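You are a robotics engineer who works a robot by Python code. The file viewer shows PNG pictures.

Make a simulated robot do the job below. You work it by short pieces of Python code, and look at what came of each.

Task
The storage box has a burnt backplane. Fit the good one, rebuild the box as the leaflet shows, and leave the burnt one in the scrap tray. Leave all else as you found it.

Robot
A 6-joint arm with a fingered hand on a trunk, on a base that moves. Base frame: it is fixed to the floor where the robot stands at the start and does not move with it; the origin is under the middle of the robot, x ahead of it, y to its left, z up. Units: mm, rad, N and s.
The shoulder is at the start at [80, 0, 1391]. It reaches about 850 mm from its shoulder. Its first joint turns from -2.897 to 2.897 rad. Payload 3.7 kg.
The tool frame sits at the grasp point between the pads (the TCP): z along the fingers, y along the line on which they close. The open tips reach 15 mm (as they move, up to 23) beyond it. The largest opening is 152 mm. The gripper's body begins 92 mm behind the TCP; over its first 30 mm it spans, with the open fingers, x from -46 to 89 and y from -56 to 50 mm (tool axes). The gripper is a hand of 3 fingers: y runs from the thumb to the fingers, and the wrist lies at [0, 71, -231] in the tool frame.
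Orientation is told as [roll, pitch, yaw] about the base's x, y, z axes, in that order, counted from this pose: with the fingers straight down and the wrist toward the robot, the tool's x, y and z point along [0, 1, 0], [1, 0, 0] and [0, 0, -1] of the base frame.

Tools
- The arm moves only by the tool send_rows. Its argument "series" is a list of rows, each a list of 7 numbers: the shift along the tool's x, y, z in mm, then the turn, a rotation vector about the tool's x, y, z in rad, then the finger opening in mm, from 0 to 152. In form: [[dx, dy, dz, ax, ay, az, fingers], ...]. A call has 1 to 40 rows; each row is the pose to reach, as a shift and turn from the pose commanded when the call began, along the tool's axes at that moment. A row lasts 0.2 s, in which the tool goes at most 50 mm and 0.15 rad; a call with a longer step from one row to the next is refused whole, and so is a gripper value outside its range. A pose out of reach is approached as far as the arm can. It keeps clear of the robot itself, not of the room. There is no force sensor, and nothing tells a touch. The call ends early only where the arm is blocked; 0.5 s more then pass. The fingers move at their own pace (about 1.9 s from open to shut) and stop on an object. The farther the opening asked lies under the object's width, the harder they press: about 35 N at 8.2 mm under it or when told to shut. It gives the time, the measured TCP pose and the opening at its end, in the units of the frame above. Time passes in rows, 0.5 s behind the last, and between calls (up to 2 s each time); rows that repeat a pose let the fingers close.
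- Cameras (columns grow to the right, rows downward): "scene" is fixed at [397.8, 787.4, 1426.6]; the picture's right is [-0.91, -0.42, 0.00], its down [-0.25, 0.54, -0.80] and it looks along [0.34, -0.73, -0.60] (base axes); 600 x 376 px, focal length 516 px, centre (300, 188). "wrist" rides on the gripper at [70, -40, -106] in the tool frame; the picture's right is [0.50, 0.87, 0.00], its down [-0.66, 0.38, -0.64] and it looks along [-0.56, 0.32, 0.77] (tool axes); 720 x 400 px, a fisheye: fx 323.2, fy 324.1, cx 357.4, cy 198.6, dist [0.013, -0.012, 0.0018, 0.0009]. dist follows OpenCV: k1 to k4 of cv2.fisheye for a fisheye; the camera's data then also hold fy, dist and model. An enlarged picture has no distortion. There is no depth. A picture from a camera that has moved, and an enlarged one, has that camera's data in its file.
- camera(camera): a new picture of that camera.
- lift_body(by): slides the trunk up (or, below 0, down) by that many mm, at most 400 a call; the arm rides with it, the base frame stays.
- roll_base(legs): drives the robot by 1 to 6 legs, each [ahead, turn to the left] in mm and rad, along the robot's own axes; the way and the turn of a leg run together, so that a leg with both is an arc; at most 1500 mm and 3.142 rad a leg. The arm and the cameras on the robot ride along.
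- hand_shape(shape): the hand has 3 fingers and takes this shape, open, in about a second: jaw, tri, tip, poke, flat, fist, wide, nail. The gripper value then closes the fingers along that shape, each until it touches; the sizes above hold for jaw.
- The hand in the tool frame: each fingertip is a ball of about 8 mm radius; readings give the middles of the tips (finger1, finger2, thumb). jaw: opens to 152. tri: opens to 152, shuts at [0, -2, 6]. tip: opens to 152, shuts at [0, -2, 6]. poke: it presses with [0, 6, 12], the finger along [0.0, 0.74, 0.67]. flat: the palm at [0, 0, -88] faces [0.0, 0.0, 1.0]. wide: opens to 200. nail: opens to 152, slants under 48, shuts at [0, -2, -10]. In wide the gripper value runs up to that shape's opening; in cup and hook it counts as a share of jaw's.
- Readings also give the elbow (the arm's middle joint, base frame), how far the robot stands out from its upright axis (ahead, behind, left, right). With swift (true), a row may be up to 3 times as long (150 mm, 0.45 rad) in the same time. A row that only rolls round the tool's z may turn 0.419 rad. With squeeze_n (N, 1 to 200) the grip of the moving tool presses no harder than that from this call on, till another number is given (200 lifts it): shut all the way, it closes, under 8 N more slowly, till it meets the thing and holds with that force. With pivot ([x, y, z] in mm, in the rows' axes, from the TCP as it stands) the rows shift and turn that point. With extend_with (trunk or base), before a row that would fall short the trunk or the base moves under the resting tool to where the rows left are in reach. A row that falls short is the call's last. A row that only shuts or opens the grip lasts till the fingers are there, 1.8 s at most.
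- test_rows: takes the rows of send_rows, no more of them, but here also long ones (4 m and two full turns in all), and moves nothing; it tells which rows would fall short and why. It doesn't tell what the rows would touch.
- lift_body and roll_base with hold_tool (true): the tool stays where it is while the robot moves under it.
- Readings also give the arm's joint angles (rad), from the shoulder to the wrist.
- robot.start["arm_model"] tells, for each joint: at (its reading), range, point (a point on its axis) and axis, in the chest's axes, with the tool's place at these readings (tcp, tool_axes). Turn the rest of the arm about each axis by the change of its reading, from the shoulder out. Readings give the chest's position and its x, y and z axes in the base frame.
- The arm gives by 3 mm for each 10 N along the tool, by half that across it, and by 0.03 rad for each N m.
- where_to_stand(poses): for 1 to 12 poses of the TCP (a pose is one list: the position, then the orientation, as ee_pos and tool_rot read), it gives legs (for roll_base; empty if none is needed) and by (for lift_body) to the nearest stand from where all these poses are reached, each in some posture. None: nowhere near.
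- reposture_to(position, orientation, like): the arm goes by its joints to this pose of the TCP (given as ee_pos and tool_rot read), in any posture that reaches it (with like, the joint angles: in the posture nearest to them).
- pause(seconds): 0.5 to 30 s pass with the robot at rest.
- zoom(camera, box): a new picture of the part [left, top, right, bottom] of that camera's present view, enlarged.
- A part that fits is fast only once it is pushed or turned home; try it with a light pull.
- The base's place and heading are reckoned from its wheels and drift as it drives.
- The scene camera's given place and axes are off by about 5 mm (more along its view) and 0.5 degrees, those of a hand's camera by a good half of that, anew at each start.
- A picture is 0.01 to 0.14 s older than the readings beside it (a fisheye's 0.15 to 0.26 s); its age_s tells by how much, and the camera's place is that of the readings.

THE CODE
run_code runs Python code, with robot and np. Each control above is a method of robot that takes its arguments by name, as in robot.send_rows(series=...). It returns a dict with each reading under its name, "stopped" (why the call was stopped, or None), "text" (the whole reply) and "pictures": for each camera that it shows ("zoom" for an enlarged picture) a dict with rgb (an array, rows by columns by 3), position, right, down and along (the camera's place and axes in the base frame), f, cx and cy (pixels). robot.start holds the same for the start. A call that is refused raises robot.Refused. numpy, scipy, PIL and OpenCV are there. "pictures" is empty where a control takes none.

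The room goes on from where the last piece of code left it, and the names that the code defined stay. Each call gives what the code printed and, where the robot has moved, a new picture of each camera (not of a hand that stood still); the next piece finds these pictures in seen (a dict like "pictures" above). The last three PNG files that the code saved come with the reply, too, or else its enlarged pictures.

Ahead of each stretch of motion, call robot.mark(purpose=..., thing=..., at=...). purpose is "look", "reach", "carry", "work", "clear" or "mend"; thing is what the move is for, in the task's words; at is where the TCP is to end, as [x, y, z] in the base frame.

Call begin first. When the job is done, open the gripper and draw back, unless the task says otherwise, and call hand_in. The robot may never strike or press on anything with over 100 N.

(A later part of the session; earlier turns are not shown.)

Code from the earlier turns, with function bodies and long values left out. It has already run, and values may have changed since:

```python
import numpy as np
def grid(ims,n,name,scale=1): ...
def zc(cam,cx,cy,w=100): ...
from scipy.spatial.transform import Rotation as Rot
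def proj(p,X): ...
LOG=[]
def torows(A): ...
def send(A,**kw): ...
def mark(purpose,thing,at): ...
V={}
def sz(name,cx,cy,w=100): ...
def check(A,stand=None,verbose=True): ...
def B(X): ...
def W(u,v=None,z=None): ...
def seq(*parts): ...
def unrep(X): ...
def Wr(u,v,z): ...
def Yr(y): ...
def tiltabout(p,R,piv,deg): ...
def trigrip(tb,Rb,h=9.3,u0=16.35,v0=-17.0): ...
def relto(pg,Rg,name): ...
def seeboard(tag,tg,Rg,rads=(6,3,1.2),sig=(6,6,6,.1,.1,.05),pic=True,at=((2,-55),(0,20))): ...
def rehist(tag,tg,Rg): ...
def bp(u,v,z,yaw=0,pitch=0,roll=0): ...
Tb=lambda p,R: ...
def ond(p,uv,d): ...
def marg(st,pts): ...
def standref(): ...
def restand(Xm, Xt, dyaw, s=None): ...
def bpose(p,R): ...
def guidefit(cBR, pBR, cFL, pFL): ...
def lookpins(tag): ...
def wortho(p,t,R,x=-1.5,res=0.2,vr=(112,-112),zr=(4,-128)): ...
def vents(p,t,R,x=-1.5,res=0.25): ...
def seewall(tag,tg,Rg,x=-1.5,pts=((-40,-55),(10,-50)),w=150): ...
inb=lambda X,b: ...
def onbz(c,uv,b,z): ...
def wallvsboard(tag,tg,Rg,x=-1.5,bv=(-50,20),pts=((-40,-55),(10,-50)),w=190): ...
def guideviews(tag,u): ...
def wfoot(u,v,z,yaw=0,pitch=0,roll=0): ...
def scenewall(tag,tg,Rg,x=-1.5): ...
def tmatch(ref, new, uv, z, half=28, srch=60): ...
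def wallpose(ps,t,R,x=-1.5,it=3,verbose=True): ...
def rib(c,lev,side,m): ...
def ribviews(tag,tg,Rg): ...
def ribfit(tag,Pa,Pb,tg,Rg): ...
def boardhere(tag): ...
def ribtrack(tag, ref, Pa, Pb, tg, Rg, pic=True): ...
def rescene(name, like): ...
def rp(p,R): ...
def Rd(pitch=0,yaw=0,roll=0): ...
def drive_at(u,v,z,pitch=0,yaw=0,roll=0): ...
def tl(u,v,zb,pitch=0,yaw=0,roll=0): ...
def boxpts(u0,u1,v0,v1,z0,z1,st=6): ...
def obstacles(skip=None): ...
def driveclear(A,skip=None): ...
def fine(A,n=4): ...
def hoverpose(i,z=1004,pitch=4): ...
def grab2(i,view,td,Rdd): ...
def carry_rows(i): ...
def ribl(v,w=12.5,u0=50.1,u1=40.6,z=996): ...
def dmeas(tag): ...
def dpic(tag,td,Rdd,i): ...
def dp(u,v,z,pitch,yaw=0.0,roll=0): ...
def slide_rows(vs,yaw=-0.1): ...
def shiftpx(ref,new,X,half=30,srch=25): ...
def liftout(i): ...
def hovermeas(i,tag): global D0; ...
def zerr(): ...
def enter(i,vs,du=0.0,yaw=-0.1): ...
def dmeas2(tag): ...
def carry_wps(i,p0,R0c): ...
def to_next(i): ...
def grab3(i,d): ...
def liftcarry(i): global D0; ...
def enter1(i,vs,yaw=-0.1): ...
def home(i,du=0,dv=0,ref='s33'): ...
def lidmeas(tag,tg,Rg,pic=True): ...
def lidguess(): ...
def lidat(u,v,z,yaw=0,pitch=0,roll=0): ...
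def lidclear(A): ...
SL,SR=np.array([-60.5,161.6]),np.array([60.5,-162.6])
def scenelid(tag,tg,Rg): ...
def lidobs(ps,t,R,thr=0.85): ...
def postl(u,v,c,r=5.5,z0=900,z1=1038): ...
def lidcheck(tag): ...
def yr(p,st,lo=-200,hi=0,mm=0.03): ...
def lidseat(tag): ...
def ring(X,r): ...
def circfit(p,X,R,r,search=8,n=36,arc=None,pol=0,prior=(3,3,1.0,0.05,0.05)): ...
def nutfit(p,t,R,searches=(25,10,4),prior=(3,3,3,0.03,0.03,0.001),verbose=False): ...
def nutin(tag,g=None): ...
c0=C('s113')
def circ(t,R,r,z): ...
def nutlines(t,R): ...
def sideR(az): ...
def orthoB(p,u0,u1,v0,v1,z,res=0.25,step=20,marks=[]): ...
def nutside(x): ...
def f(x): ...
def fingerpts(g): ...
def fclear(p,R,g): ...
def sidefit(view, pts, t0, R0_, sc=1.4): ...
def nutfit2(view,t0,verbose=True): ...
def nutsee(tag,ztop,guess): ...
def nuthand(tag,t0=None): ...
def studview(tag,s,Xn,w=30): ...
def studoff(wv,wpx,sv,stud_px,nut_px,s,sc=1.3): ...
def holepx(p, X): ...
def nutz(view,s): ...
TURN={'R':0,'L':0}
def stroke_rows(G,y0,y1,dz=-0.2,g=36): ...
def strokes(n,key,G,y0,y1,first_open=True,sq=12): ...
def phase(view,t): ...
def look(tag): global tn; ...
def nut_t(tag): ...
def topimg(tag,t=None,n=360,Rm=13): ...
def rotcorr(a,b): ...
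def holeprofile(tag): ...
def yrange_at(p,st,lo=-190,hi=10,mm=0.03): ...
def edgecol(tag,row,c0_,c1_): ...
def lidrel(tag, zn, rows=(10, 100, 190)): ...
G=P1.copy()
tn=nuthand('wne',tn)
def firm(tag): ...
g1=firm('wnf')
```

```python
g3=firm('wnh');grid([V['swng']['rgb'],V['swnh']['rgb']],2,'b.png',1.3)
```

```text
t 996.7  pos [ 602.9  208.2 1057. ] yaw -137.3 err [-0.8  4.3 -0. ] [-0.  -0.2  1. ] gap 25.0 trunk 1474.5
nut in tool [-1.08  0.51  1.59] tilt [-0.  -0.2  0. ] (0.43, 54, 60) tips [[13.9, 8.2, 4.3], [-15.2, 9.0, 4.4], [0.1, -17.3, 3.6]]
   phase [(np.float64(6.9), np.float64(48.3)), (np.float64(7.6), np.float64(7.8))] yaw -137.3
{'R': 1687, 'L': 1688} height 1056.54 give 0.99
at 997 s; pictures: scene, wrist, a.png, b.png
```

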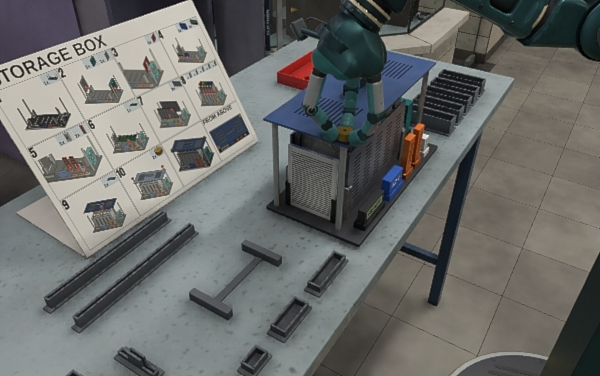

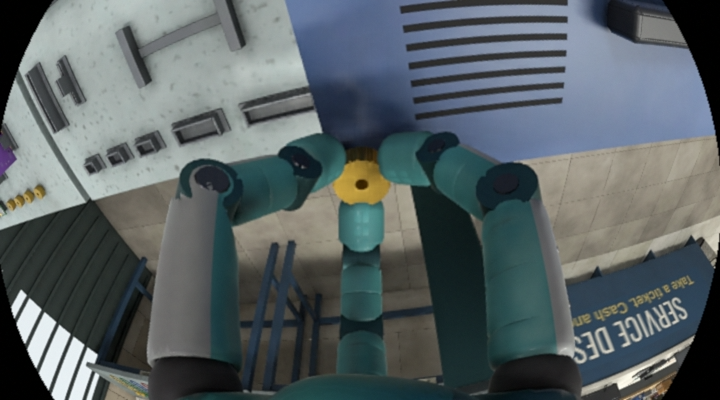

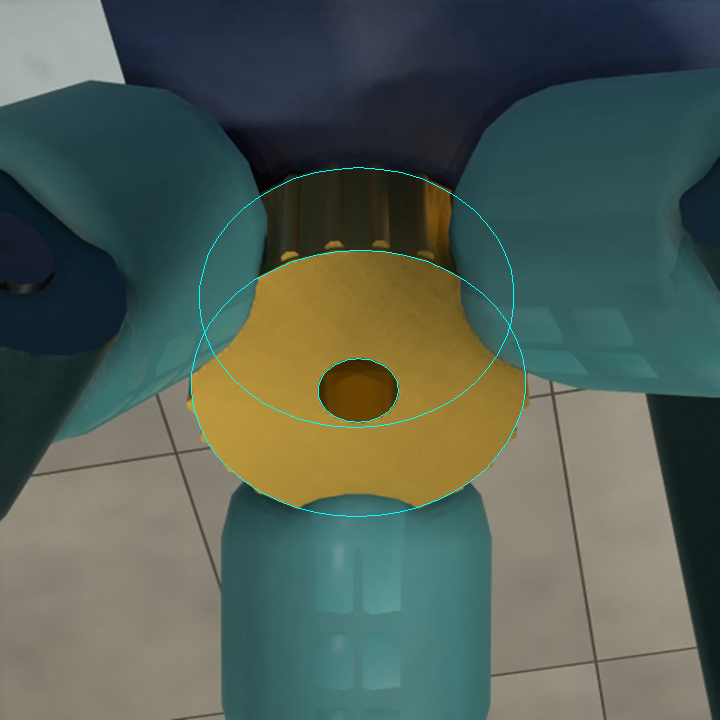

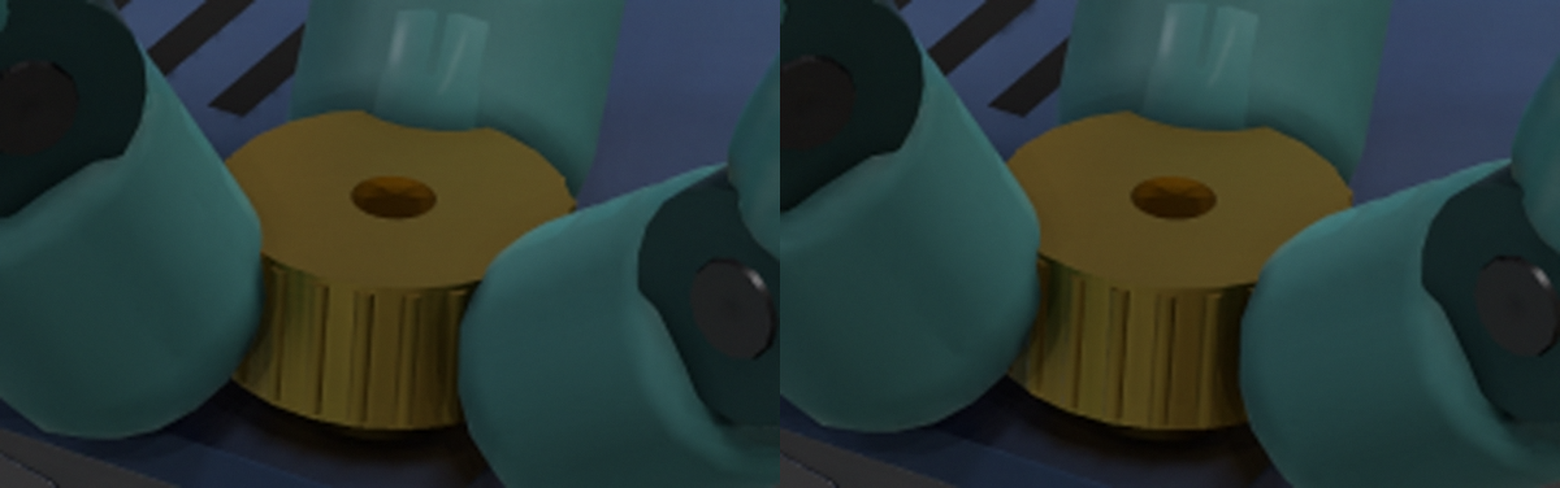

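```python
r=send(seq(('m',[(G+[0,0,4],Yr(-138.5),10)],dict(v=4)),('m',[(G+[0,0,4.02],Yr(-138.5),10)])),squeeze_n=28)
look('wni');print(nutz('swni',SL))
Pend=Wr(-200,130,1180)
A=seq(('g',44),('m',[(G+[0,0,45],Yr(-134),60),(Pend,Yr(-115),100)],dict(v=40,blend=0.8)))
print(check(A),[B(unrep(a[0])).round().tolist() for a in A]);print(robot.test_rows(series=torows(A))['text'])
```

```text
t 997.2  pos [ 602.3  208.6 1059.1] yaw -137.1 err [-1.4  4.7 -1.9] [-0.1 -0.1  0.7] gap 25.0 trunk 1473.9
nut in tool [-1.08  0.45  2.06] tilt [-0.2 -0.3  0. ] (0.45, 55, 60) tips [[13.9, 8.1, 4.8], [-14.7, 8.9, 5.7], [0.1, -17.3, 3.6]]
   phase [(np.float64(7.3), np.float64(41.7)), (np.float64(8.1), np.float64(7.2))] yaw -137.1
1056.565858448931
rows 9 min margin -0.02 at 8 max joint step 0.14
False [[-59.0, 161.0, 1061.0], [-59.0, 161.0, 1076.0], [-67.0, 159.0, 1098.0], [-88.0, 154.0, 1118.0], [-116.0, 148.0, 1134.0], [-144.0, 142.0, 1149.0], [-172.0, 136.0, 1165.0], [-192.0, 132.0, 1175.0], [-200.0, 130.0, 1180.0]]
would fall short: row 9 (row 9: joint 5 at its end (1 is at the shoulder); short by 3.0 mm and 0.0 rad; no clear posture reaches the last pose from here; it does with the base 100.0 mm ahead and 0.0 to the left; it does with the tool turned by [0.244, -0.105, 0.0] rad about the base axes; with extend_with the robot looks for a place from which the rows are in reach)
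fingertips at the last pose, as now bent (base frame): [[468.0, 179.0, 1175.0], [442.0, 190.0, 1175.0], [466.0, 207.0, 1176.0]]
at 997 s; pictures: scene, wrist, a.png
```

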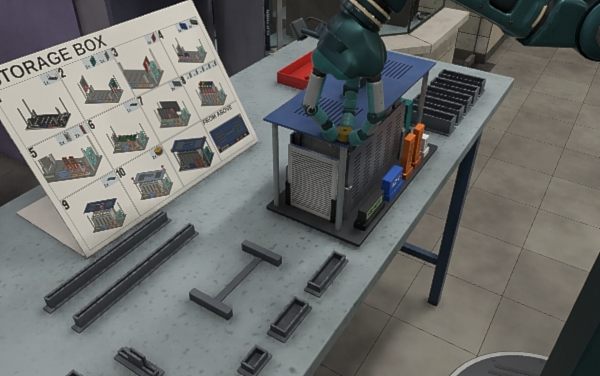

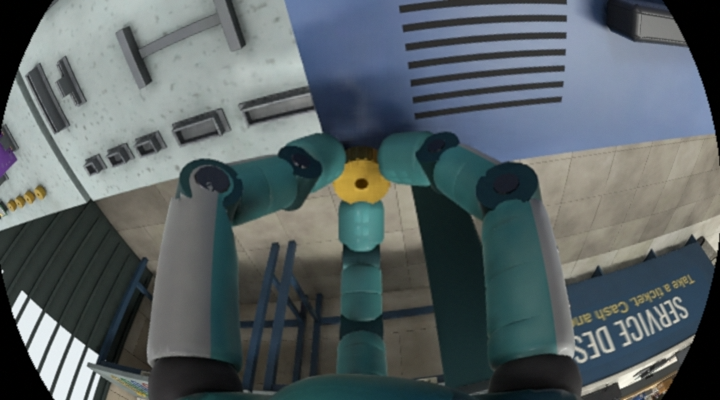

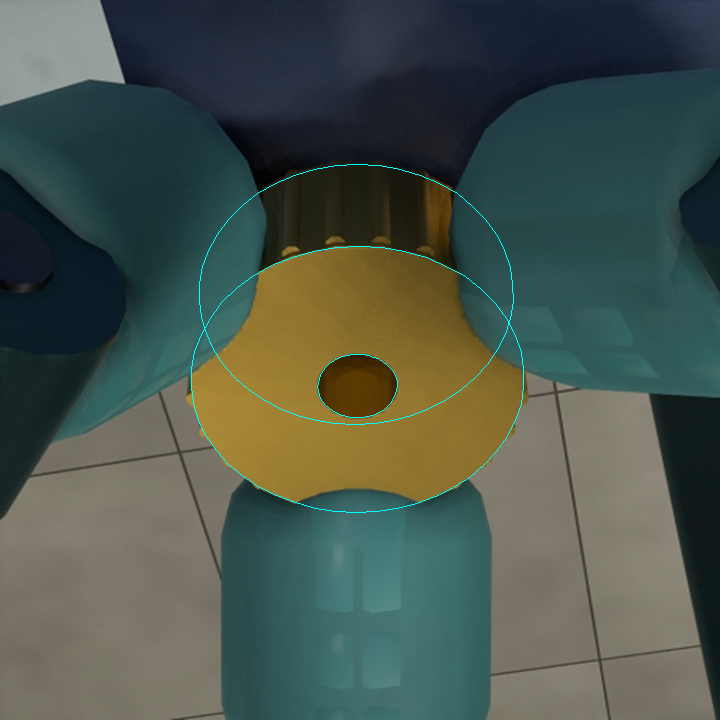

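```python
for P,y in ((Wr(-200,170,1150),-115),(Wr(-190,200,1140),-115),(Wr(-190,130,1140),-110)):
    A=seq(('g',44),('m',[(G+[0,0,45],Yr(-134),60),(P,Yr(y),100)],dict(v=40,blend=0.8)),('m',[(P+[0,0,0.05],Yr(y),100)]))
    ok=check(A);tx=robot.test_rows(series=torows(A))['text'];print(ok,tx[:60])
    if ok and tx.startswith('every'):
        mark('clear','left thumb nut',P);r=send(A,squeeze_n=200);break
sz('sfL',*proj(c0,W(*SL,1053)),30);sz('sfR',*proj(c0,W(*SR,1053)),30);print(nutz('sfL',SL),nutz('sfR',SR))
sz('sfbox',355,140,260);grid([V['sfbox']['rgb']],1,'a.png',2.2);grid([V['sfL']['rgb'],V['sfR']['rgb']],2,'b.png',1.2)
```

```text
rows 9 min margin 0.08 at 0 max joint step 0.13
True every row is in reach
fingertips at the last pose, as now be
t 1000.4  pos [ 463.3  229.3 1151.6] yaw -114.3 err [-1.   2.2  1.5] [ 0.2  0.1 -0. ] gap 99.4 trunk 1474.4
1056.616142143723 1056.477302008239
at 1000 s; pictures: scene, wrist, a.png, b.png
```

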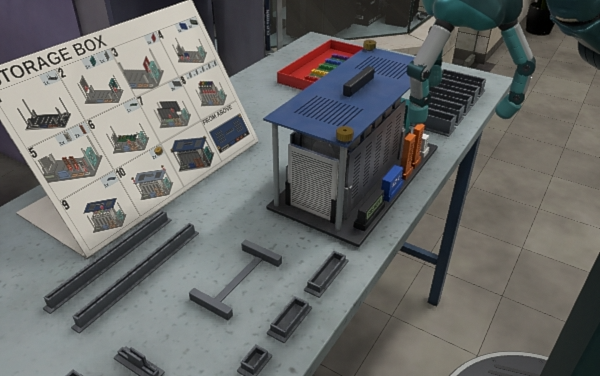

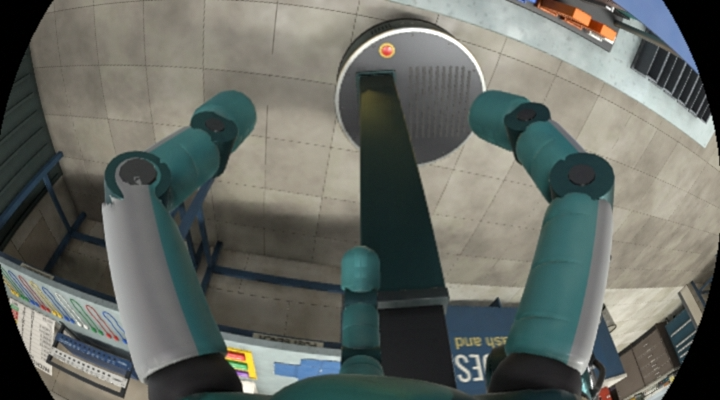

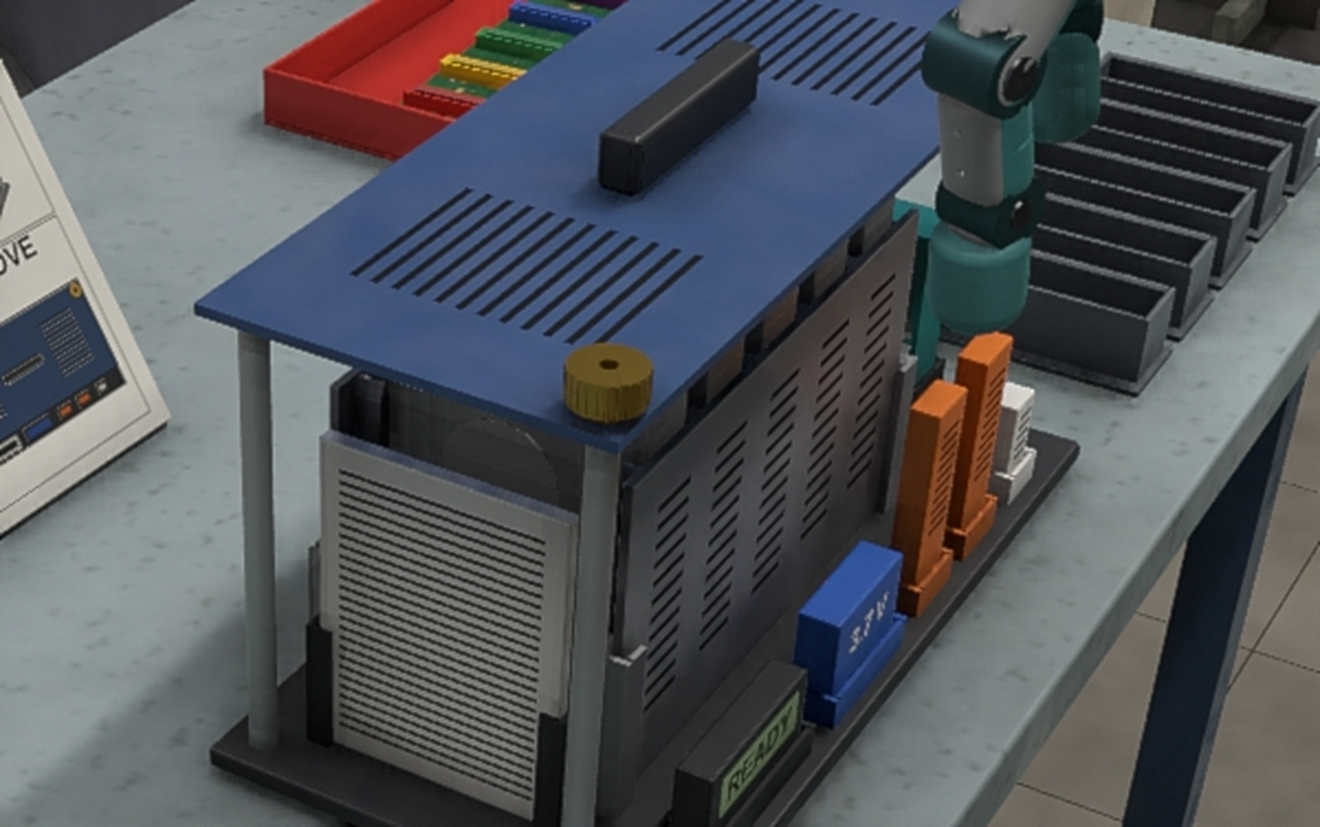

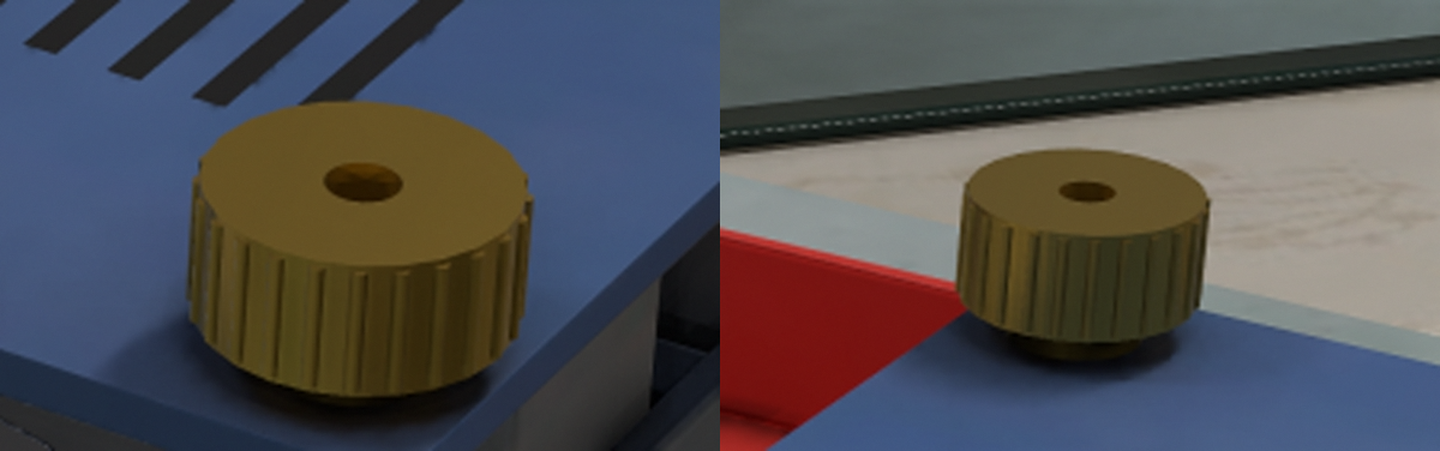

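```python
now=robot.camera(camera='scene')['pictures']['scene']['rgb'];st0=robot.start['pictures']['scene']['rgb']
dif=np.clip(np.abs(now.astype(int)-st0.astype(int))*3,0,255).astype(np.uint8)
grid([st0,now,dif],2,'a.png',1.35)
z1=zc('scene',125,130,270);grid([z1['rgb']],1,'b.png',2.4)
z2=zc('scene',320,65,110);grid([z2['rgb']],1,'c.png',1.5)
```

```text
at 1000 s; pictures: a.png, b.png, c.png
```

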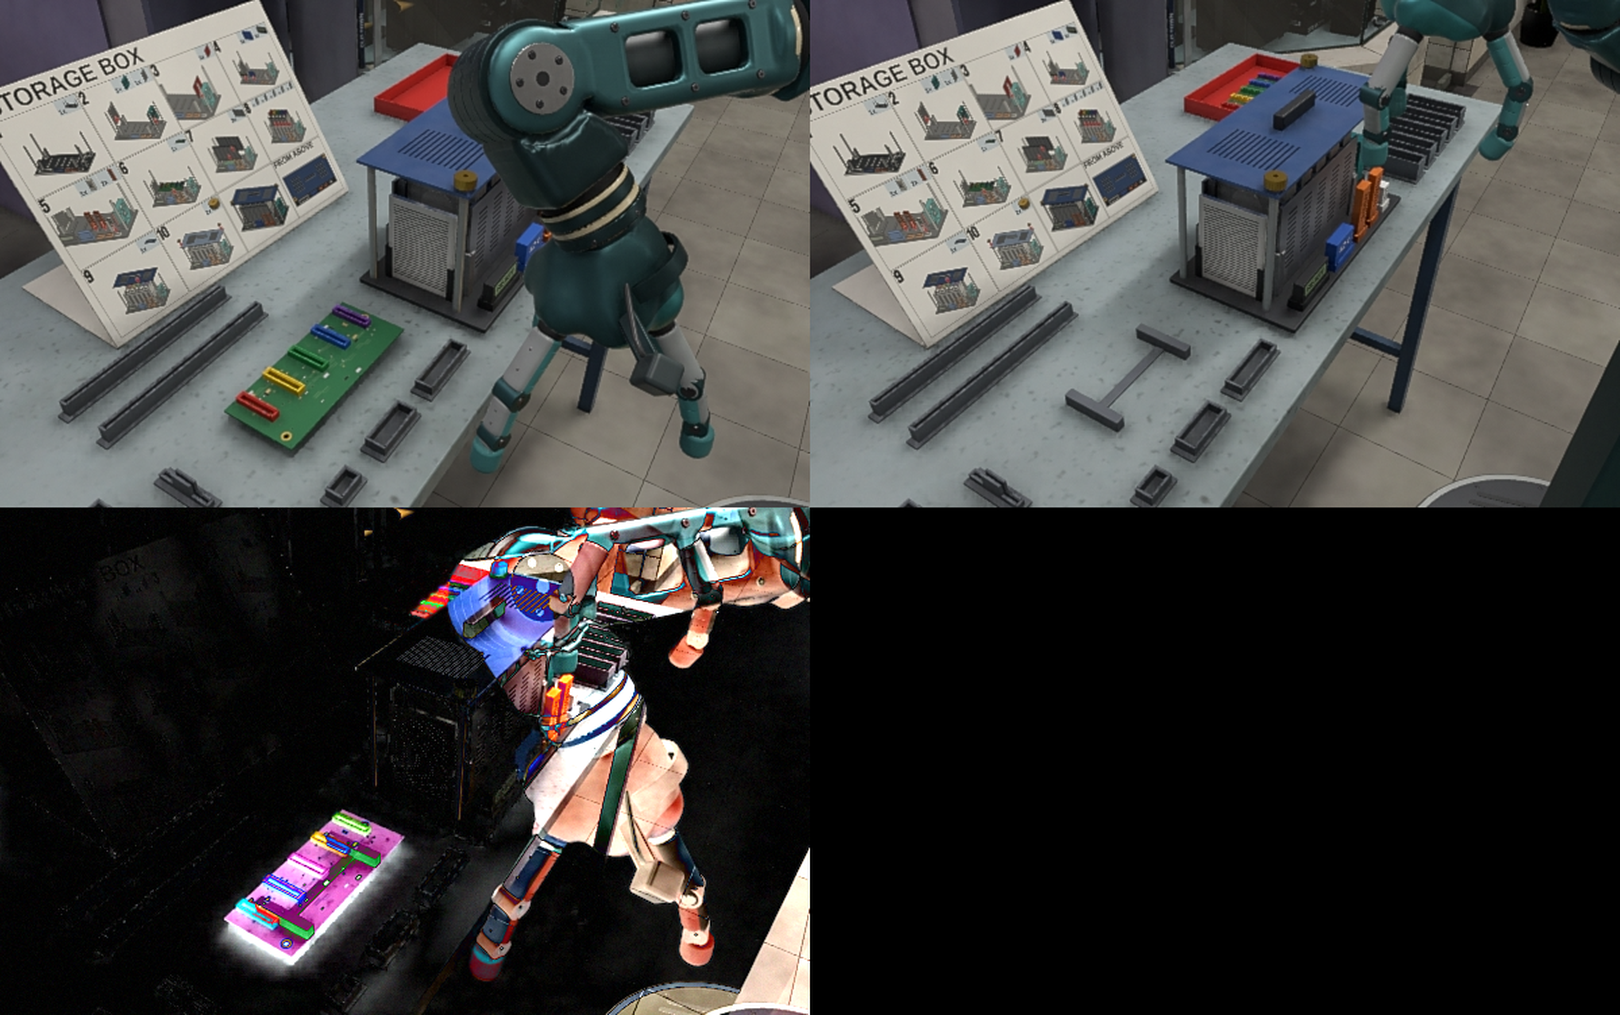

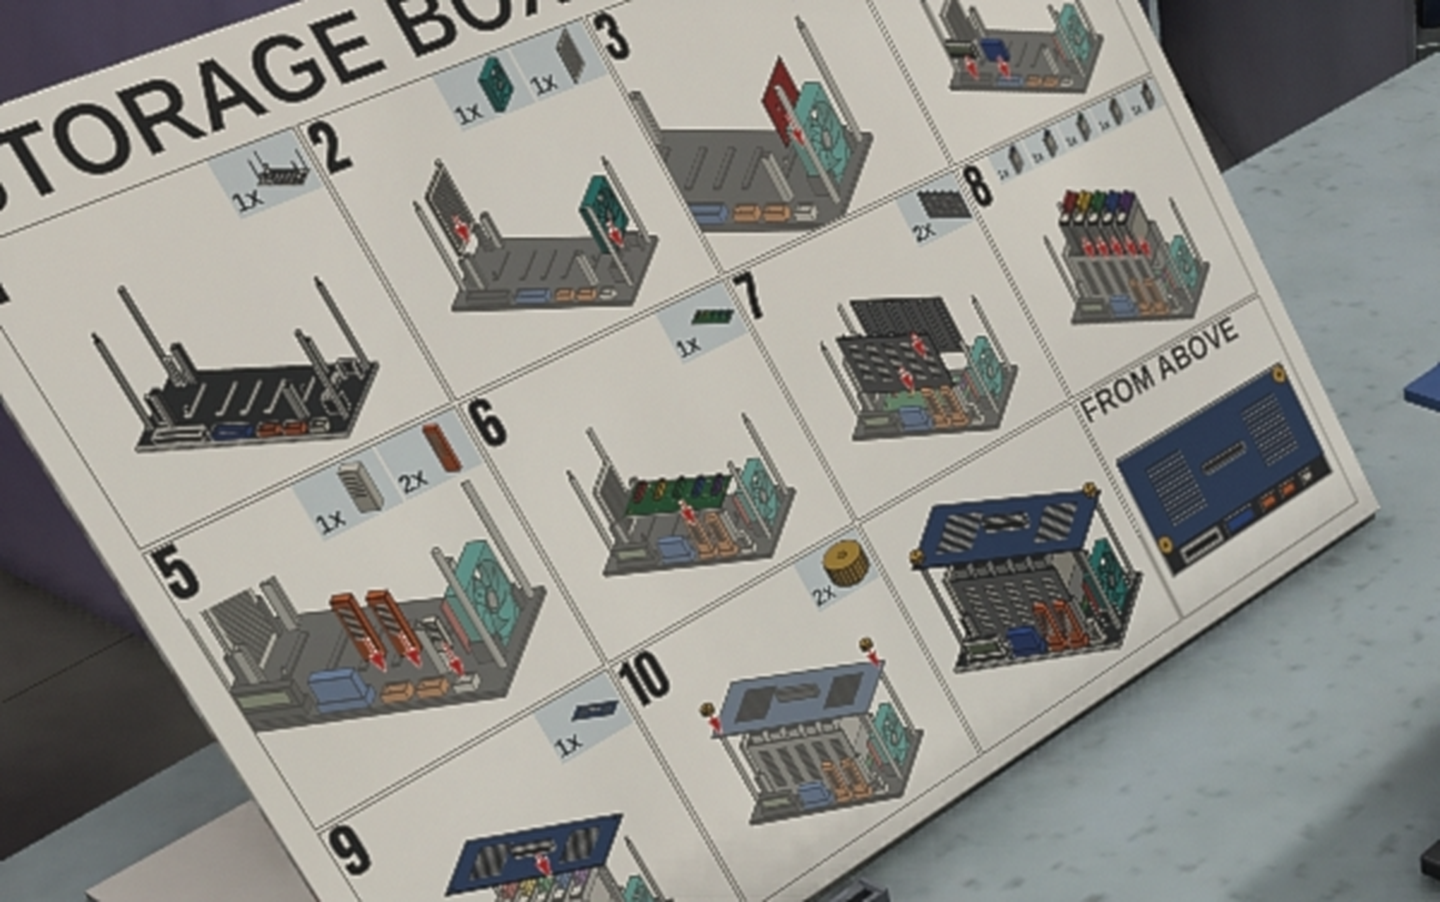

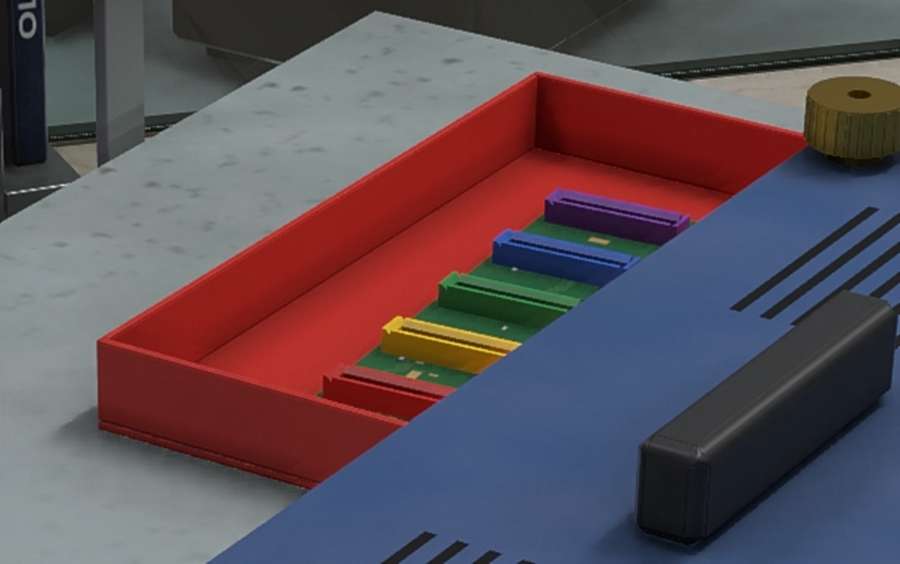

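Request:
hand_in()

```text
Handed in.
```

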